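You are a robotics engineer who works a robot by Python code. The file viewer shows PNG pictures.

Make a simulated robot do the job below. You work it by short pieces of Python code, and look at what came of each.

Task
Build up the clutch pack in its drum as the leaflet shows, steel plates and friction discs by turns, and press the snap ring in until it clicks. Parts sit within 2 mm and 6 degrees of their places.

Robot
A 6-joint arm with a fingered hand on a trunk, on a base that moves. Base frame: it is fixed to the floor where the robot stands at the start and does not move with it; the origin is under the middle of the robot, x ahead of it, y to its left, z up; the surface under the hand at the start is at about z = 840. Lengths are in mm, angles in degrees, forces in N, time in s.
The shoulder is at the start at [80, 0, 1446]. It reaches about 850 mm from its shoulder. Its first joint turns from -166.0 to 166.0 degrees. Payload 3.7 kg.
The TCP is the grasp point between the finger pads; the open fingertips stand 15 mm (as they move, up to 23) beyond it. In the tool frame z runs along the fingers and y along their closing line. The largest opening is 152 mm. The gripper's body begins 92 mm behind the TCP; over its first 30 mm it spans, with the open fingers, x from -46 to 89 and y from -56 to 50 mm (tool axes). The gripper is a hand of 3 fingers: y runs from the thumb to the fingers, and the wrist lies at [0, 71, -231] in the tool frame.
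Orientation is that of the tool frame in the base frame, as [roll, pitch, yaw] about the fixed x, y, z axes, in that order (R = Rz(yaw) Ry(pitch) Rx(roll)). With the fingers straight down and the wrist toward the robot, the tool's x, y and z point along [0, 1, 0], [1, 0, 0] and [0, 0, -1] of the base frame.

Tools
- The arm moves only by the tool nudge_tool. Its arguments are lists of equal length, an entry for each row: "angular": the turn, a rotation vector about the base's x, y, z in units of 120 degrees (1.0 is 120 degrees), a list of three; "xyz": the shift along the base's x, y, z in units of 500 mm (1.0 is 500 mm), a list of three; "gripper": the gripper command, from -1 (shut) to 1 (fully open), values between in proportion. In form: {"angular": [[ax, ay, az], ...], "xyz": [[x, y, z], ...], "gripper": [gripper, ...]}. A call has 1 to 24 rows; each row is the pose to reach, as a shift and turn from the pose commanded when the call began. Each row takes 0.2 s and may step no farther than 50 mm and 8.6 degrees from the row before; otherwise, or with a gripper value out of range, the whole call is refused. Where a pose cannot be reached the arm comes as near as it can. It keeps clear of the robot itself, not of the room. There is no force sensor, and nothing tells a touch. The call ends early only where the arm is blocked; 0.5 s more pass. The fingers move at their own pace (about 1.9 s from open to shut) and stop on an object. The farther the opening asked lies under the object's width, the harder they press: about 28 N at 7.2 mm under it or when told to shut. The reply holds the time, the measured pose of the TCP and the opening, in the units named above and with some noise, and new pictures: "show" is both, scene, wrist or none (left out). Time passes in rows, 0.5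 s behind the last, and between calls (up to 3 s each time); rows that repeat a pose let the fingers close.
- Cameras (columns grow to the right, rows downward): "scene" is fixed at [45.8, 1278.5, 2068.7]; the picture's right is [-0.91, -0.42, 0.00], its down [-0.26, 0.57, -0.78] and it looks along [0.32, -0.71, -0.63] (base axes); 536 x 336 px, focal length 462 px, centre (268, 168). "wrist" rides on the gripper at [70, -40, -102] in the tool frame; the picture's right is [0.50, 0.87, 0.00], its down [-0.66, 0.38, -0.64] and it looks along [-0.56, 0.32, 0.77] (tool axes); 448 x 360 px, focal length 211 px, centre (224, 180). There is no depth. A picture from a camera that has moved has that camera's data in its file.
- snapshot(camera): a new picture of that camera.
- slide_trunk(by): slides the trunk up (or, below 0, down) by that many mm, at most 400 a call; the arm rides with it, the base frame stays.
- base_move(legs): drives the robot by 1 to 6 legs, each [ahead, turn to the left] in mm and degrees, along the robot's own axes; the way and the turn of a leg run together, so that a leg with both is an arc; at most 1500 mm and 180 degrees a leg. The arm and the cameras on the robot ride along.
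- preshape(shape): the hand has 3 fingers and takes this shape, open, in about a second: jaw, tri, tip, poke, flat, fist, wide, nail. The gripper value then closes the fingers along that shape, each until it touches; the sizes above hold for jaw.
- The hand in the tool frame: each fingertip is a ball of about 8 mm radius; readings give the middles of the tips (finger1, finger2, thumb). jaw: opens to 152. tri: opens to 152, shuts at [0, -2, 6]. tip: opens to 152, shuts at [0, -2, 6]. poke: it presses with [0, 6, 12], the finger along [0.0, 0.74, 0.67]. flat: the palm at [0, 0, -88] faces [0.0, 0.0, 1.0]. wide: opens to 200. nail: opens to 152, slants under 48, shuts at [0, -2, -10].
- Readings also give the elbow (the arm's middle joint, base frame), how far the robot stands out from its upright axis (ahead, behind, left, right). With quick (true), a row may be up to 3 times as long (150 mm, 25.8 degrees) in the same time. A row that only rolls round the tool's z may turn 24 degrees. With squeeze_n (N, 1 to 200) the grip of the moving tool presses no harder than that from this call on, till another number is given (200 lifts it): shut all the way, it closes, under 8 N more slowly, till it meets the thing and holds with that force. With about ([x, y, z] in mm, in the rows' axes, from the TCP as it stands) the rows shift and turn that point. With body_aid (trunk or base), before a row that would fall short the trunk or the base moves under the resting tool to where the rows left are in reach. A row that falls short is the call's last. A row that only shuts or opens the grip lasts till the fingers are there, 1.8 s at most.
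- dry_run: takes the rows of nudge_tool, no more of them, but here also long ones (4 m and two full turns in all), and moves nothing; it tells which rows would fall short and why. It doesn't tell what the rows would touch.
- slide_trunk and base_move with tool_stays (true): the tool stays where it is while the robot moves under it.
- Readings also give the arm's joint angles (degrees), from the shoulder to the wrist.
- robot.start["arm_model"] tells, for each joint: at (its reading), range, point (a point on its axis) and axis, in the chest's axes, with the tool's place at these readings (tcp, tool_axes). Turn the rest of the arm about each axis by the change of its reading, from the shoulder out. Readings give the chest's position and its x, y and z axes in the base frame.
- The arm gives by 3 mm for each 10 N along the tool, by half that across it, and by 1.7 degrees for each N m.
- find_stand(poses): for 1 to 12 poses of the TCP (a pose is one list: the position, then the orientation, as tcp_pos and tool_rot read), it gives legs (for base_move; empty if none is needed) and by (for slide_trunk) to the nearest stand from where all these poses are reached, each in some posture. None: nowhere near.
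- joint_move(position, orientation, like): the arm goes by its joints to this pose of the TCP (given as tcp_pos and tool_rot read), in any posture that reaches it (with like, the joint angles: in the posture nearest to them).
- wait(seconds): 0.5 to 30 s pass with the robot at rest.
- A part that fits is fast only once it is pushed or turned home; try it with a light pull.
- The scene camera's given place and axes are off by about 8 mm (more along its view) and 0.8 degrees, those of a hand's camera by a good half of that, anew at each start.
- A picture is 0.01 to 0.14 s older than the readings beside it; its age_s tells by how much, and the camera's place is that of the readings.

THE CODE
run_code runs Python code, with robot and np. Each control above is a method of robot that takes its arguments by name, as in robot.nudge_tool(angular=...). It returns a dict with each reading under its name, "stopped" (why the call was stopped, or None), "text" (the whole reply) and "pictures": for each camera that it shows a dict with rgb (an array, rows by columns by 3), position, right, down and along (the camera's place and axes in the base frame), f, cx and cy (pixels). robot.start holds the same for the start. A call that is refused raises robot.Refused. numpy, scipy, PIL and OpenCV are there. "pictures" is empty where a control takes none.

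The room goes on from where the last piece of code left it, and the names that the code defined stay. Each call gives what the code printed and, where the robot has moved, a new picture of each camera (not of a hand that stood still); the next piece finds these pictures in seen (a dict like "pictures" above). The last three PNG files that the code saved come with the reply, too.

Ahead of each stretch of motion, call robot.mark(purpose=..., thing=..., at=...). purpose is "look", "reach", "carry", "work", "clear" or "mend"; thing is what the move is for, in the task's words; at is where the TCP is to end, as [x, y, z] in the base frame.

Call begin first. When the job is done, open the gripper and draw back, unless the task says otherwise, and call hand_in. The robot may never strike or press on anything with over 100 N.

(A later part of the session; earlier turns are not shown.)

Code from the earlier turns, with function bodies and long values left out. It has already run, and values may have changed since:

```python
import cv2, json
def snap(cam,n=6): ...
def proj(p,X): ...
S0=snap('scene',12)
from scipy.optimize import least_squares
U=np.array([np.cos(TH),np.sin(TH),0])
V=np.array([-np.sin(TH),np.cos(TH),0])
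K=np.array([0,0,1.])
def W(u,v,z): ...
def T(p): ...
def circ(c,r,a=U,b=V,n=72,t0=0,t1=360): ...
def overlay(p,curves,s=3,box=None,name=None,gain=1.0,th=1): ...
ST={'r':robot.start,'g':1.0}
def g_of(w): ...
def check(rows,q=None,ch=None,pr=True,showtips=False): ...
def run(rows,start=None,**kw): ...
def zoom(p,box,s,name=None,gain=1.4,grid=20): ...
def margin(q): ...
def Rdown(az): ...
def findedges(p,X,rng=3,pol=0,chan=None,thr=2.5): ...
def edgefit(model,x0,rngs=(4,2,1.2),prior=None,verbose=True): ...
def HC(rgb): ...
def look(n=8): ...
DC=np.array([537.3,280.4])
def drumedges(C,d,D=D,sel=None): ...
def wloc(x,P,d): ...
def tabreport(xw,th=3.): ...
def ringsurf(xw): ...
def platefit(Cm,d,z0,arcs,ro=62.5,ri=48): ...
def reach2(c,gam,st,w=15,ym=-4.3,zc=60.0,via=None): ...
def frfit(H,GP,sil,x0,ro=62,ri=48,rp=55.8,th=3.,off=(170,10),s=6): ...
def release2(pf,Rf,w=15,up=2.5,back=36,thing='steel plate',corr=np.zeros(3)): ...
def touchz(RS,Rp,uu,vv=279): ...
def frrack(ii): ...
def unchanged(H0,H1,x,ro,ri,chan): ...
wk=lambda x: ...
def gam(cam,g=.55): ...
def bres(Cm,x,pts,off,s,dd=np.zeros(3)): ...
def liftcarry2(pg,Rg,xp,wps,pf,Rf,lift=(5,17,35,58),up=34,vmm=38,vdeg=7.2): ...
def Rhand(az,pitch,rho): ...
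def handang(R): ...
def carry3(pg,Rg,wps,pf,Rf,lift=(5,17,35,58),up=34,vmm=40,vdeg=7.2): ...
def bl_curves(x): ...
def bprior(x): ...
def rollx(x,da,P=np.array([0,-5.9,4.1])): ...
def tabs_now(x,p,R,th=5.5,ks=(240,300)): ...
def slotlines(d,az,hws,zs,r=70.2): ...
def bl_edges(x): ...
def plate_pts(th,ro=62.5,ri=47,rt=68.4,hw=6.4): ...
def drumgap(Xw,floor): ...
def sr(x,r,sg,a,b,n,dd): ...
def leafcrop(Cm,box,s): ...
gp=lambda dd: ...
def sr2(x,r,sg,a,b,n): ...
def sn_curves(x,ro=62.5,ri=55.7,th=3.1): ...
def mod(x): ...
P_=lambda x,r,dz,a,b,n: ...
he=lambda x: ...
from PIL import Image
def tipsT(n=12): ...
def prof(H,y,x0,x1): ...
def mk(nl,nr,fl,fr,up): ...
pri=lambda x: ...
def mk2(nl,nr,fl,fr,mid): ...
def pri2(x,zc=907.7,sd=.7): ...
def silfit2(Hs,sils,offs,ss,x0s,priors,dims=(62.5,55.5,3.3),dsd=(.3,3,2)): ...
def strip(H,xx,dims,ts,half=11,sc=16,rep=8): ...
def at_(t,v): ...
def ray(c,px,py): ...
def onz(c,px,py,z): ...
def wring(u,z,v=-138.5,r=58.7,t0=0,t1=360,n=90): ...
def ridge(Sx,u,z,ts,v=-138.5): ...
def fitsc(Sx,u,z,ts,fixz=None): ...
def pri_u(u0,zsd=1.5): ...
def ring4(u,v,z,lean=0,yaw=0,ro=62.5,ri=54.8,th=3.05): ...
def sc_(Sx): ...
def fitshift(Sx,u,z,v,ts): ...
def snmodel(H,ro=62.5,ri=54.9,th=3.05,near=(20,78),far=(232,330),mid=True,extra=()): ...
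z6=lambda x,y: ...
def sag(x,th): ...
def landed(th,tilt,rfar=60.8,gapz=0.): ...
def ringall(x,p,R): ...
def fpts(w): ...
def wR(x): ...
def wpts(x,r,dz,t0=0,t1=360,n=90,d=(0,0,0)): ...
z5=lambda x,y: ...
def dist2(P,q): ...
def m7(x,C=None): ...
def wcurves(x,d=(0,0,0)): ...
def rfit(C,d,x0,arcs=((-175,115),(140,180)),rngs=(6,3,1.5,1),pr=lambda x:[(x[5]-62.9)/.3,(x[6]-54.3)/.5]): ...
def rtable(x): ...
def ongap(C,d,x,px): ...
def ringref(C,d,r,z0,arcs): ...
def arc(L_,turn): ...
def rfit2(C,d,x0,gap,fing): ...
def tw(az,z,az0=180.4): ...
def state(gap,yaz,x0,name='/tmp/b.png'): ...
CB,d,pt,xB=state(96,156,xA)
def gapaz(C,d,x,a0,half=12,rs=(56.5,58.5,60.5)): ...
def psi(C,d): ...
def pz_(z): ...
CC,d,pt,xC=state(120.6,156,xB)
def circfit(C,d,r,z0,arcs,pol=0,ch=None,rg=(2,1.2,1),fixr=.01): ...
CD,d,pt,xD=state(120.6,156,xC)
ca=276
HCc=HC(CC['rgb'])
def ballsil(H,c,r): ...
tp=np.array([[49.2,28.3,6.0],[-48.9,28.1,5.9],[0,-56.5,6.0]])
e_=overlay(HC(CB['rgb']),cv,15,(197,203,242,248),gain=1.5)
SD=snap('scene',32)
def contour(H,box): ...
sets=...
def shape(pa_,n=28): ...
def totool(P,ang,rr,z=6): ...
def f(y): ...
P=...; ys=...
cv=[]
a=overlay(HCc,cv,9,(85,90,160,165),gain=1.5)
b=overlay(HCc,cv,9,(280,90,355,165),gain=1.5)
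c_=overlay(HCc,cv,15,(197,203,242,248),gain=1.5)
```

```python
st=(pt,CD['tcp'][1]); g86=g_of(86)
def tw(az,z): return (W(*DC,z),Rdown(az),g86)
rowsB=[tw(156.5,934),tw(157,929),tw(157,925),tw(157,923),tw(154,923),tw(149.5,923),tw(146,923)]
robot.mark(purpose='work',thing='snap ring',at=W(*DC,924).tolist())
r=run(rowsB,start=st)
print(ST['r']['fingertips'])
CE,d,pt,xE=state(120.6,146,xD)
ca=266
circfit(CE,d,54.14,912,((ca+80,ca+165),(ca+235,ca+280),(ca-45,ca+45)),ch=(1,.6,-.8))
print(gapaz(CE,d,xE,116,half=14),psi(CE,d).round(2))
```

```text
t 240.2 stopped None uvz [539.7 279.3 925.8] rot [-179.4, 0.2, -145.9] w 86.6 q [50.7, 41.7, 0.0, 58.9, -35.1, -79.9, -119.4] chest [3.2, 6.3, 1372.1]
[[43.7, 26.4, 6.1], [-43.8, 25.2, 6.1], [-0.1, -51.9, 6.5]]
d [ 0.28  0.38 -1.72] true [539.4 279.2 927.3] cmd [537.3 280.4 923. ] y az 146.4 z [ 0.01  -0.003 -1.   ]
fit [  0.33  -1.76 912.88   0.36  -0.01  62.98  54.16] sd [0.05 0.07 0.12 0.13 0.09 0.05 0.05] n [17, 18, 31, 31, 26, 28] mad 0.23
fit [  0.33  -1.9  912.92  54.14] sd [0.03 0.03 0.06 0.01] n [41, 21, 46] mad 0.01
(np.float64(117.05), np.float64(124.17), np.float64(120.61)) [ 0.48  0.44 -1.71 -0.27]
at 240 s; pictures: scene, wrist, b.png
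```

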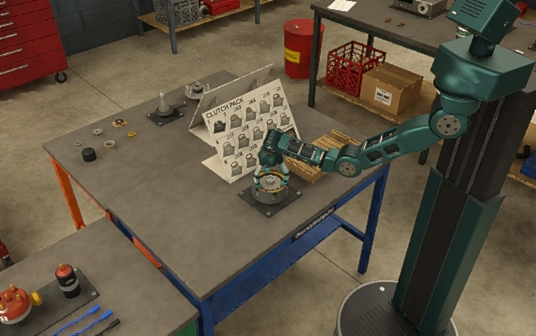

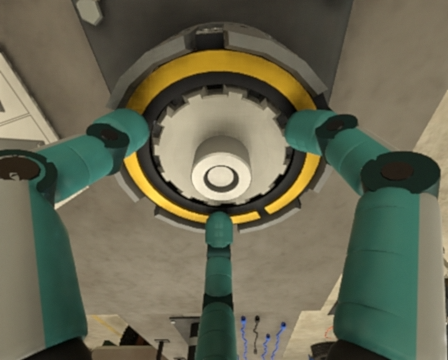

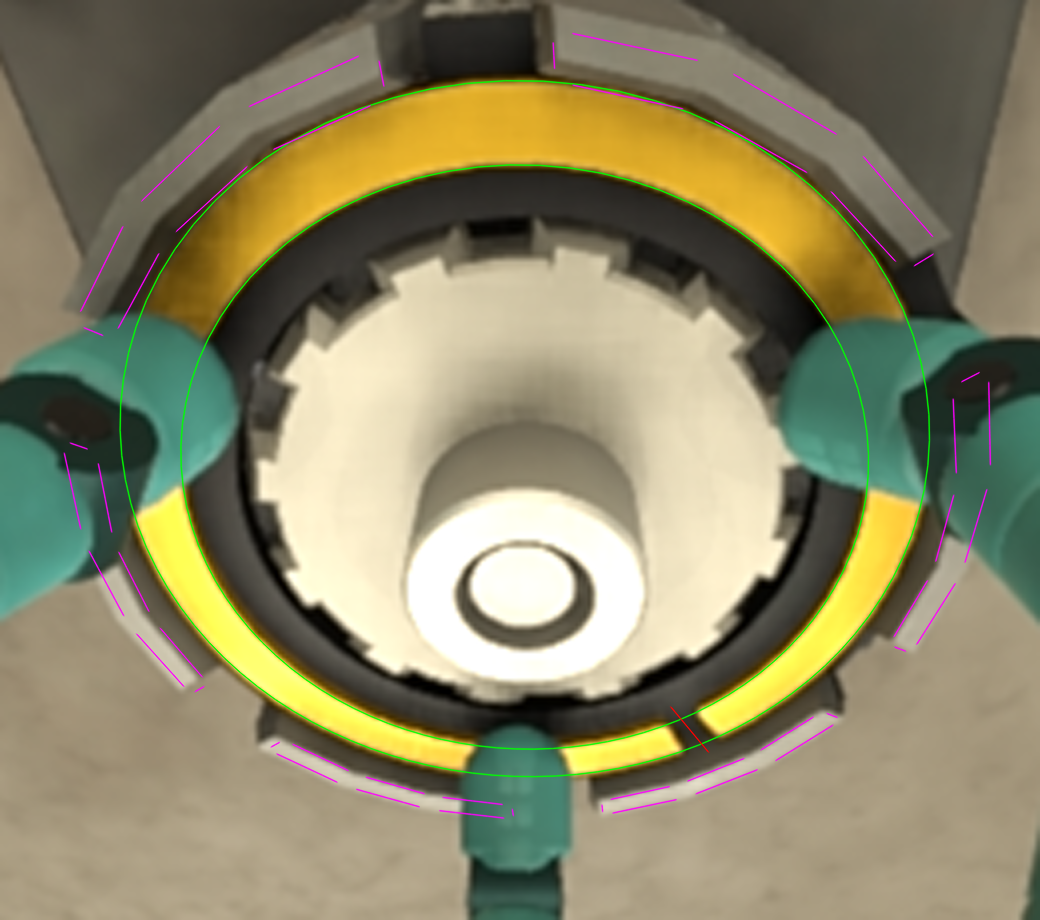

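```python
def drumfit2(C,d0): return edgefit(lambda d:drumedges(C,d),d0,rngs=(2.5,1.5,1),prior=lambda d:d/2.0,verbose=True)
d=drumfit2(CE,d+np.array([.33,-2.4,1.5])); pt=CE['tcp'][0]-(U*d[0]+V*d[1]+K*d[2]); print('true',T(pt).round(1))
xE=rfit2(CE,d,xD,120.6,(86,206,326))
circfit(CE,d,54.14,912,((ca+80,ca+165),(ca+235,ca+280),(ca-45,ca+45)),ch=(1,.6,-.8))
circfit(CE,d,47.0,907.9,((ca+80,ca+130),(ca+230,ca+280),(ca-45,ca+45)),rg=(1.2,1,1))
print(gapaz(CE,d,xE,116,half=14),psi(CE,d).round(2))
overlay(CE,wcurves(xE,d)[:2]+[(m[1],(255,0,255)) for m in drumedges(CE,d)],4,(90,20,350,260),'/tmp/b.png',gain=1.3)
zoom(CE,(185,195,285,240),12,'/tmp/a.png',gain=2.2,grid=10);
```

```text
fit [ 0.54 -1.98 -0.22] sd [0.03 0.02 0.05] n [5, 5, 1, 5, 5, 2, 3, 0, 5, 5, 5, 5, 5, 5, 3, 3, 5, 1, 0, 5, 0, 0, 2, 0, 5, 5, 5, 5, 3, 5, 1, 1, 5, 5, 4, 4, 5, 5, 0, 2, 0, 3, 5, 0, 2, 5, 0, 3] mad 0.14
true [539.1 281.5 925.8]
fit [  0.07   0.6  911.38   0.36  -0.01  62.98  54.17] sd [0.05 0.07 0.12 0.13 0.09 0.05 0.05] n [17, 18, 31, 31, 26, 28] mad 0.16
fit [  0.06   0.46 911.41  54.14] sd [0.03 0.03 0.06 0.01] n [41, 21, 46] mad 0.01
fit [ -0.42   0.09 908.03  47.  ] sd [0.03 0.05 0.08 0.01] n [26, 24, 35] mad 0.11
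(np.float64(117.05), np.float64(124.17), np.float64(120.61)) [ 0.53 -1.97 -0.23 -0.41]
at 240 s; pictures: b.png, a.png
```

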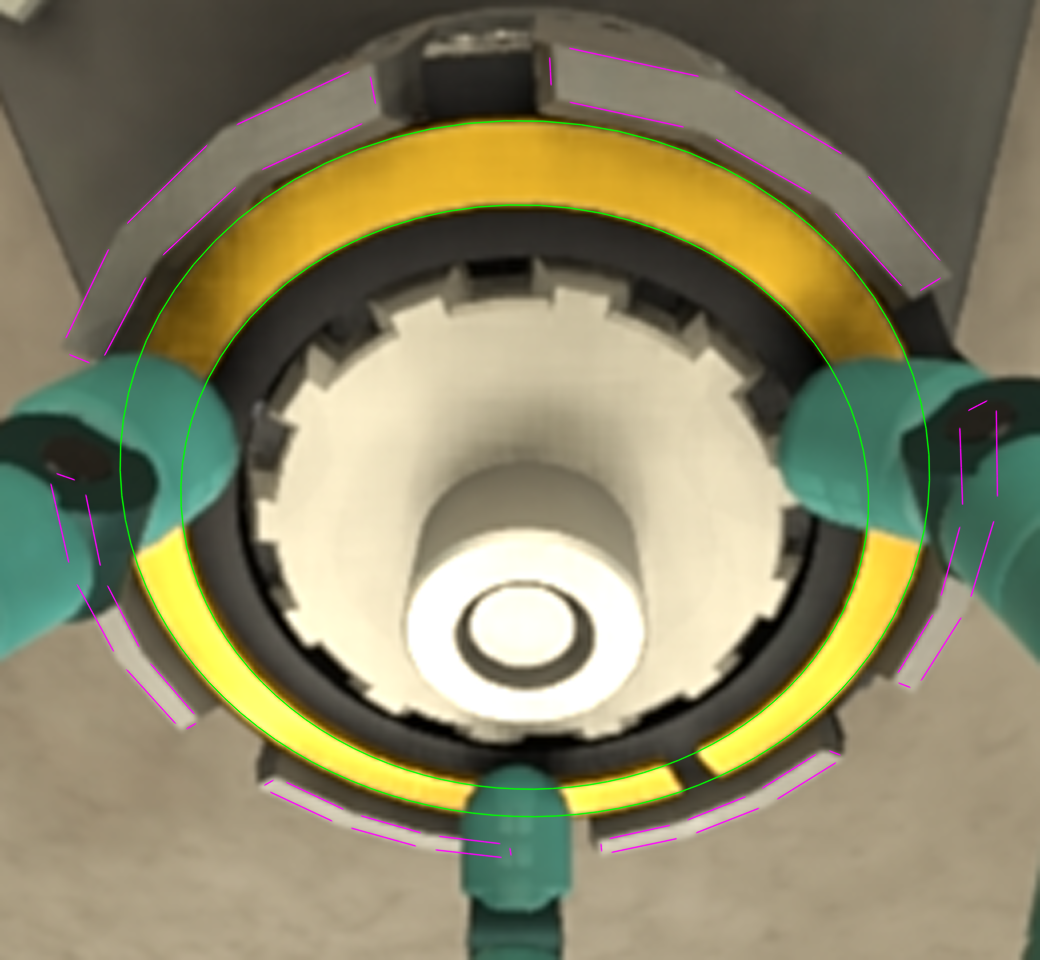

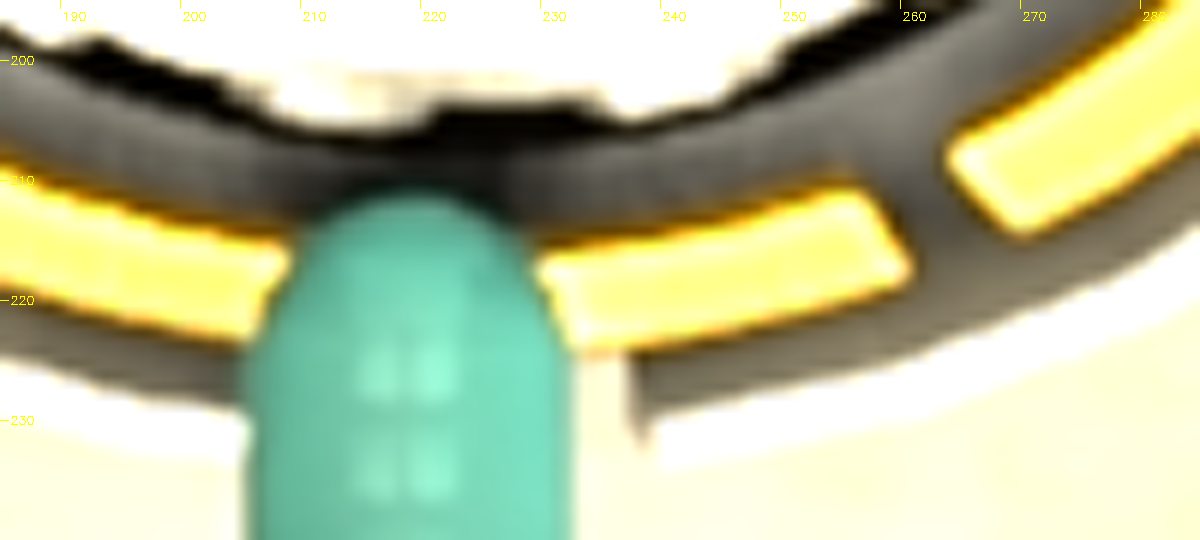

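```python
pc0,Rc0=ST['cmd']
def pz_(z): p_=(pc0-U*.5-V*.3).copy(); p_[2]=z; return (p_,Rc0,g86)
robot.mark(purpose='work',thing='snap ring',at=W(*DC,924).tolist())
r=run([pz_(919.5),pz_(915),pz_(911.5),pz_(909.5),pz_(909.5)],start=ST['cmd'])
print(ST['r']['fingertips'])
def state2(yaz,x0):
    C=look(24); best_=None
    for d0 in ([0,0,0],[0,-2,0],[0,2,0],[0,-1,1.5],[0,-1,-1.5]):
        d=edgefit(lambda d:drumedges(C,d),d0,rngs=(2.5,1.5,1),prior=lambda d:d/2.0,verbose=False)
        sc=0
        for m in drumedges(C,d):
            ok,e,n=findedges(m[0],m[1],1); sc+=(ok&(np.abs(((proj(m[0],m[1])-e)*n).sum(1))<.4)).sum()
        if best_ is None or sc>best_[0]: best_=(sc,d)
    d=best_[1]; pt=C['tcp'][0]-(U*d[0]+V*d[1]+K*d[2]); print('score',best_[0],'d',d.round(2),'true',T(pt).round(1),'cmd',T(ST['cmd'][0]).round(1))
    x=rfit2(C,d,x0,120.6,(yaz-60,yaz+60,yaz+180)); ca=yaz+120
    circfit(C,d,54.14,x[2],((ca+80,ca+165),(ca+235,ca+280),(ca-45,ca+45)),ch=(1,.6,-.8))
    circfit(C,d,47.0,908,((ca+80,ca+130),(ca+230,ca+280),(ca-45,ca+45)),rg=(1.2,1,1))
    print('gap',gapaz(C,d,x,120,half=10))
    overlay(C,wcurves(x,d)[:2]+[(m[1],(255,0,255)) for m in drumedges(C,d)],4,(90,20,350,260),'/tmp/b.png',gain=1.3)
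    return C,d,pt,x
CF,d,pt,xF=state2(146,xE); print('force about',round((pt[2]-909.5)/.3))
```

```text
t 241.3 stopped None uvz [540.9 278.2 924.9] rot [-178.2, 0.5, -146.0] w 84.9 q [50.4, 42.0, 0.0, 57.4, -36.4, -78.5, -118.0] chest [-1.4, 5.7, 1373.3]
[[44.6, 24.4, 6.1], [-43.8, 25.2, 6.1], [0.1, -50.8, 6.3]]
score 156 d [ 0.8  -1.14 -0.16] true [540.3 280.4 924.6] cmd [536.8 280.1 909.5]
fit [  0.08   0.59 911.47   0.28  -0.04  62.98  54.17] sd [0.04 0.07 0.12 0.13 0.09 0.05 0.05] n [17, 19, 31, 31, 25, 28] mad 0.14
fit [  0.09   0.44 911.47  54.14] sd [0.03 0.03 0.06 0.01] n [41, 22, 46] mad 0.01
fit [ -0.3    0.08 908.    47.  ] sd [0.04 0.05 0.08 0.01] n [26, 24, 36] mad 0.12
gap (np.float64(117.33), np.float64(124.33), np.float64(120.83))
force about 50
at 241 s; pictures: scene, wrist, b.png
```

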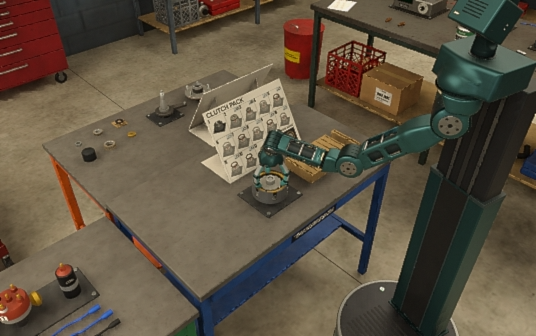

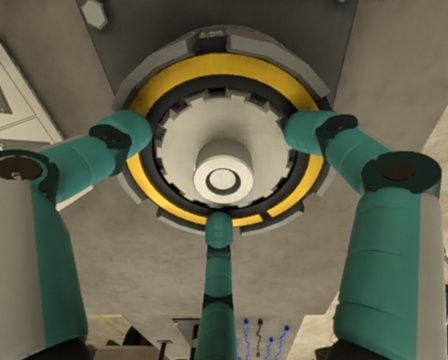

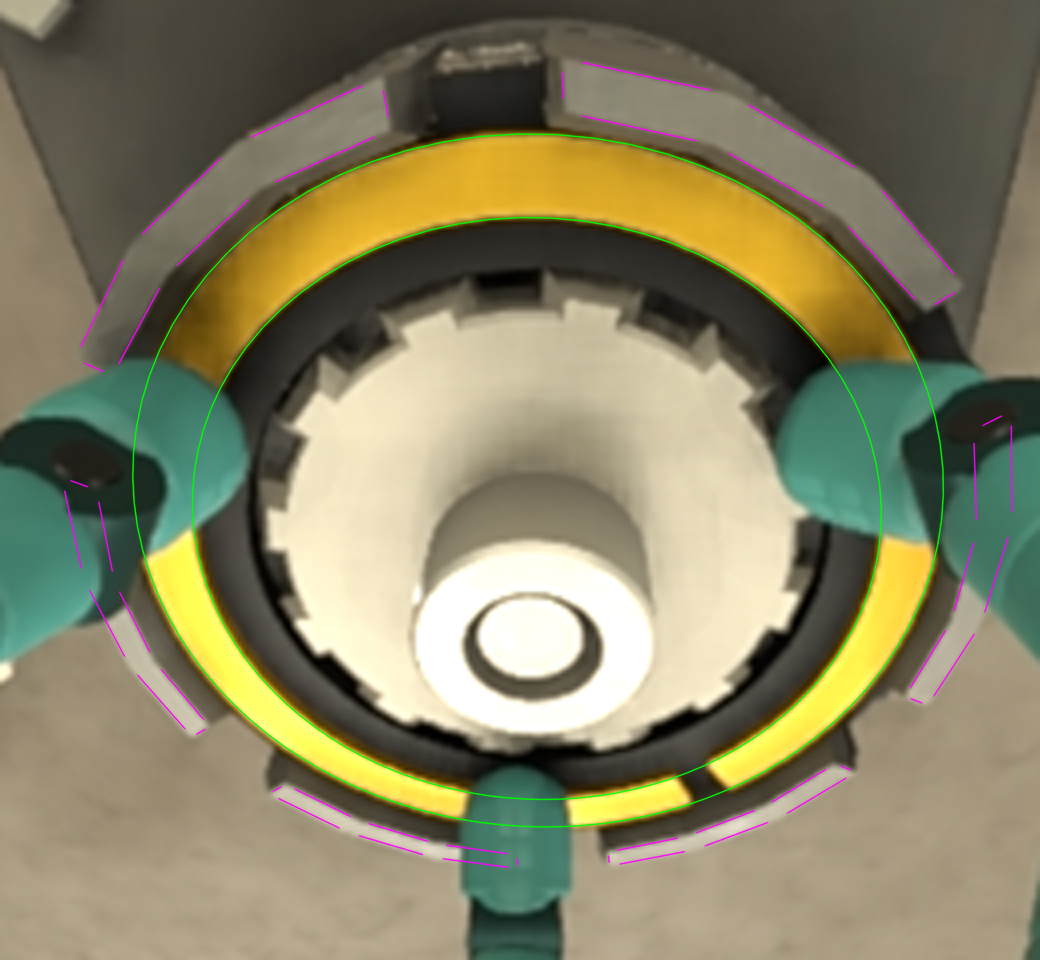

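```python
pc0,Rc0=ST['cmd']
def up_(z,du=0,dv=0,g=g86): p_=(pc0+U*du+V*dv).copy(); p_[2]=z; return (p_,Rc0,g)
rowsC=[up_(916),up_(926),up_(942),up_(966,-4,-2,g_of(102)),up_(992,-16,-8,g_of(118)),up_(1014,-34,-16,g_of(134)),up_(1030,-52,-24,g_of(148)),up_(1038,-64,-30,1),up_(1040,-68,-32,1)]
o=check(rowsC,pr=False); print([(round(e,1),round(margin(q))) for q,e in o])
if max(e for q,e in o)<.5:
    robot.mark(purpose='clear',thing='snap ring',at=rowsC[-1][0].tolist())
    r=run(rowsC,start=ST['cmd'])
    CG=look(24); SG=snap('scene',24)
    zoom(CG,(120,90,330,300),5,'/tmp/b.png',gain=1.2,grid=20)
    a=zoom(sc_(S0),(0,0,536,336),2,gain=1.1,grid=0); b=zoom(sc_(SG),(0,0,536,336),2,gain=1.1,grid=0)
    Image.fromarray(np.vstack([a,b])).save('/tmp/a.png')
```

```text
[(np.float64(0.0), 30), (np.float64(0.0), 32), (np.float64(0.0), 33), (np.float64(0.0), 28), (np.float64(0.0), 22), (np.float64(0.0), 16), (np.float64(0.0), 12), (np.float64(0.0), 9), (np.float64(0.0), 8)]
t 243.6 stopped None uvz [ 470.5  245.9 1039.5] rot [-179.9, -0.1, -146.3] w 150.9 q [50.6, 35.8, 0.0, 97.3, -36.2, -107.2, -138.1] chest [4.6, 4.8, 1373.0]
at 244 s; pictures: scene, wrist, b.png, a.png
```

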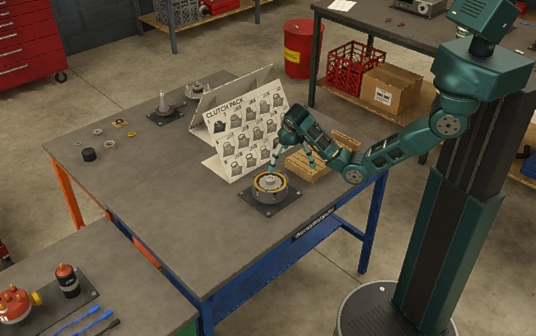

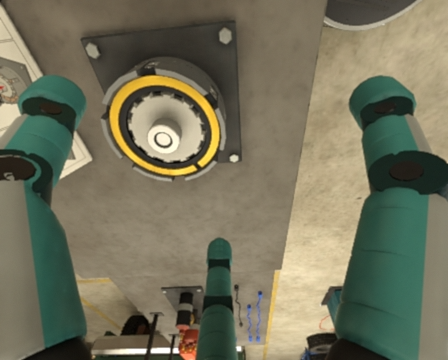

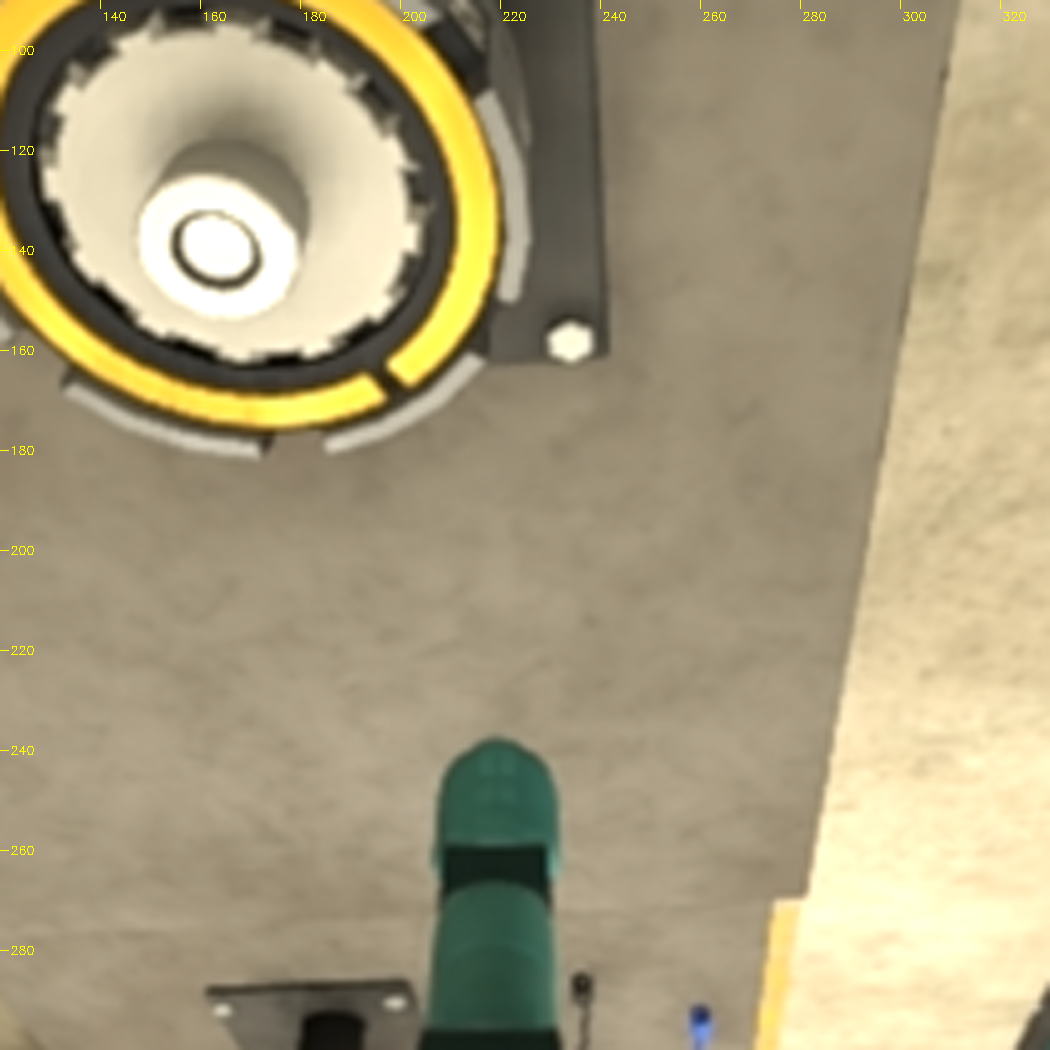

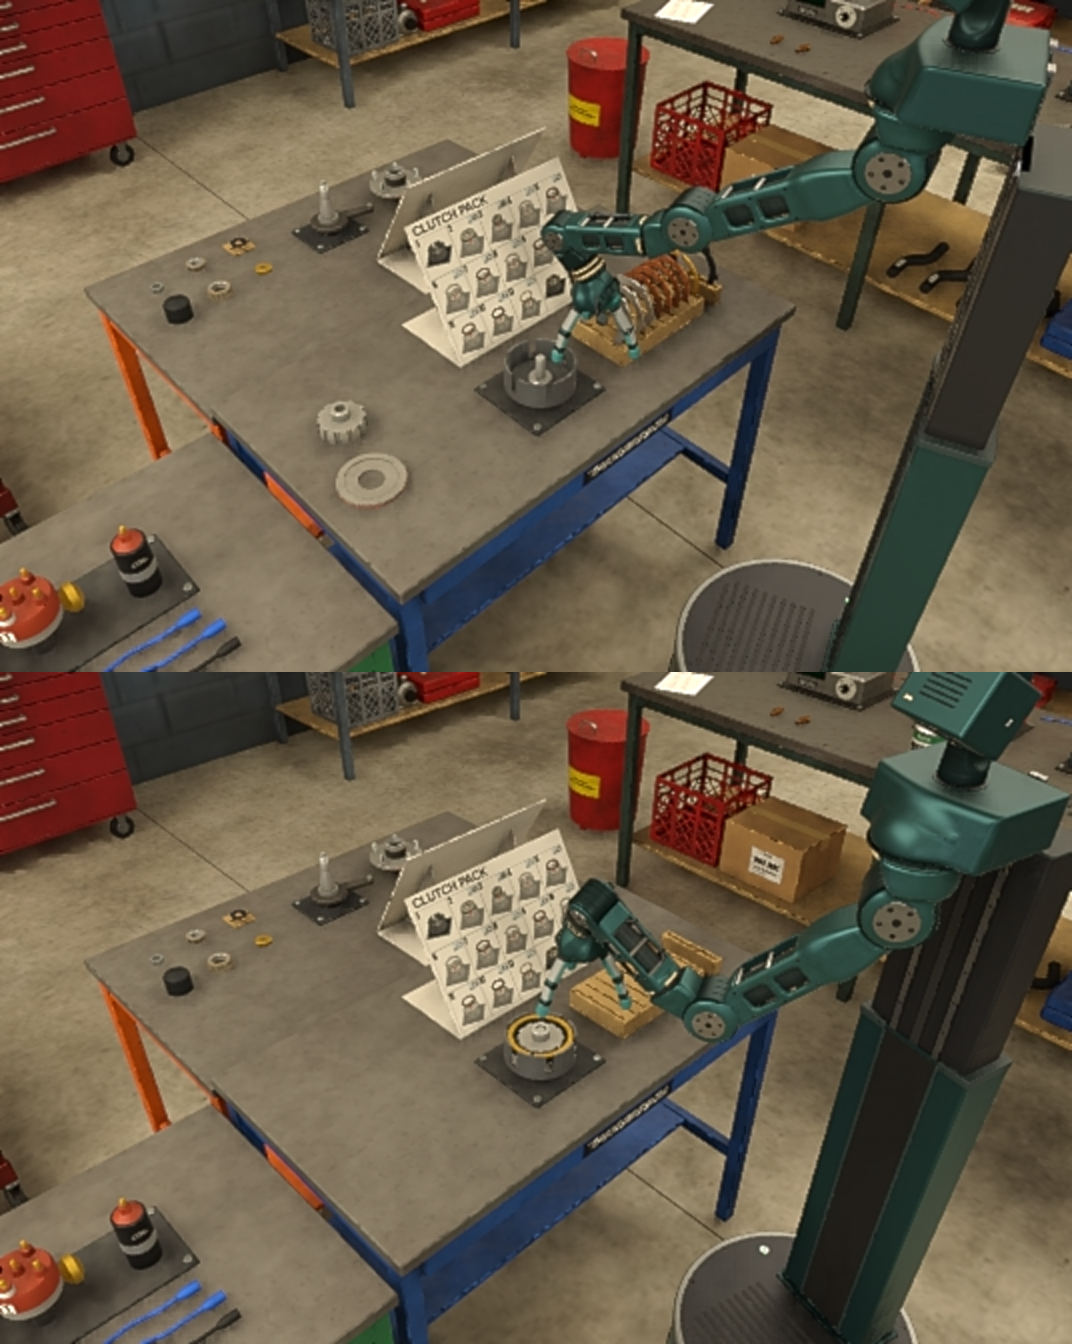

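```python
bb=None
for d0 in ([0,0,0],[0,-2,0],[0,2,0],[2,0,0],[-2,0,0],[0,-1,2],[0,-1,-2]):
    d=edgefit(lambda d:drumedges(CG,d),d0,rngs=(2,1.2,1),prior=lambda d:d/3.0,verbose=False); sc=0
    for m in drumedges(CG,d):
        ok,e,n=findedges(m[0],m[1],1); sc+=(ok&(np.abs(((proj(m[0],m[1])-e)*n).sum(1))<.4)).sum()
    if bb is None or sc>bb[0]: bb=(sc,d)
d=bb[1]; print(bb)
xG=rfit2(CG,d,xF,120.6,())
circfit(CG,d,47.0,908,((0,350),),rg=(1.2,1,1))
overlay(CG,wcurves(xG,d)[:2],7,(95,50,240,190),'/tmp/b.png',gain=1.2);
```

```text
(np.int64(193), array([ 0.34178032, -1.28238628, -0.64021043]))
fit [  0.52   0.71 911.19   0.13   0.15  63.01  53.76] sd [0.11 0.14 0.3  0.15 0.16 0.05 0.07] n [114, 114] mad 0.13
fit [  0.45   0.63 906.97  47.  ] sd [0.17 0.14 0.36 0.01] n [92] mad 0.14
at 244 s; pictures: b.png
```

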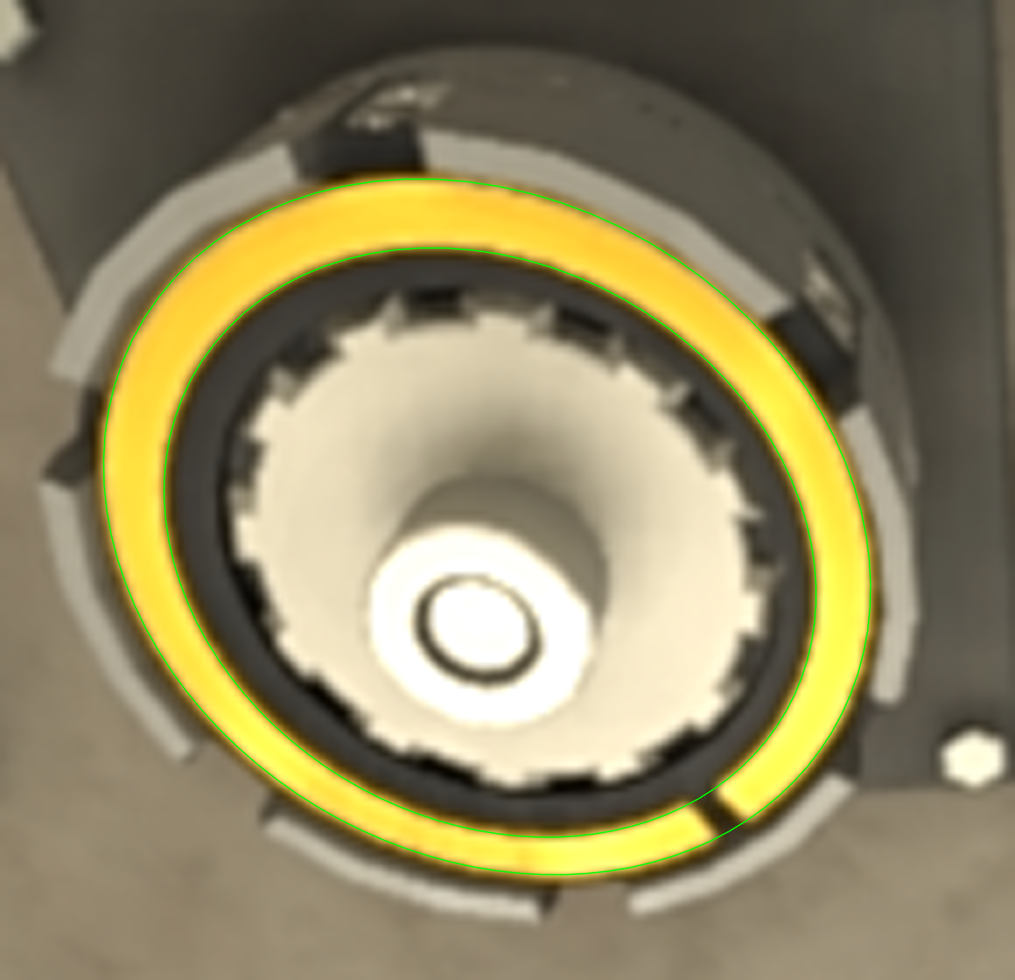

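Request:
hand_in()

```text
Handed in.
```

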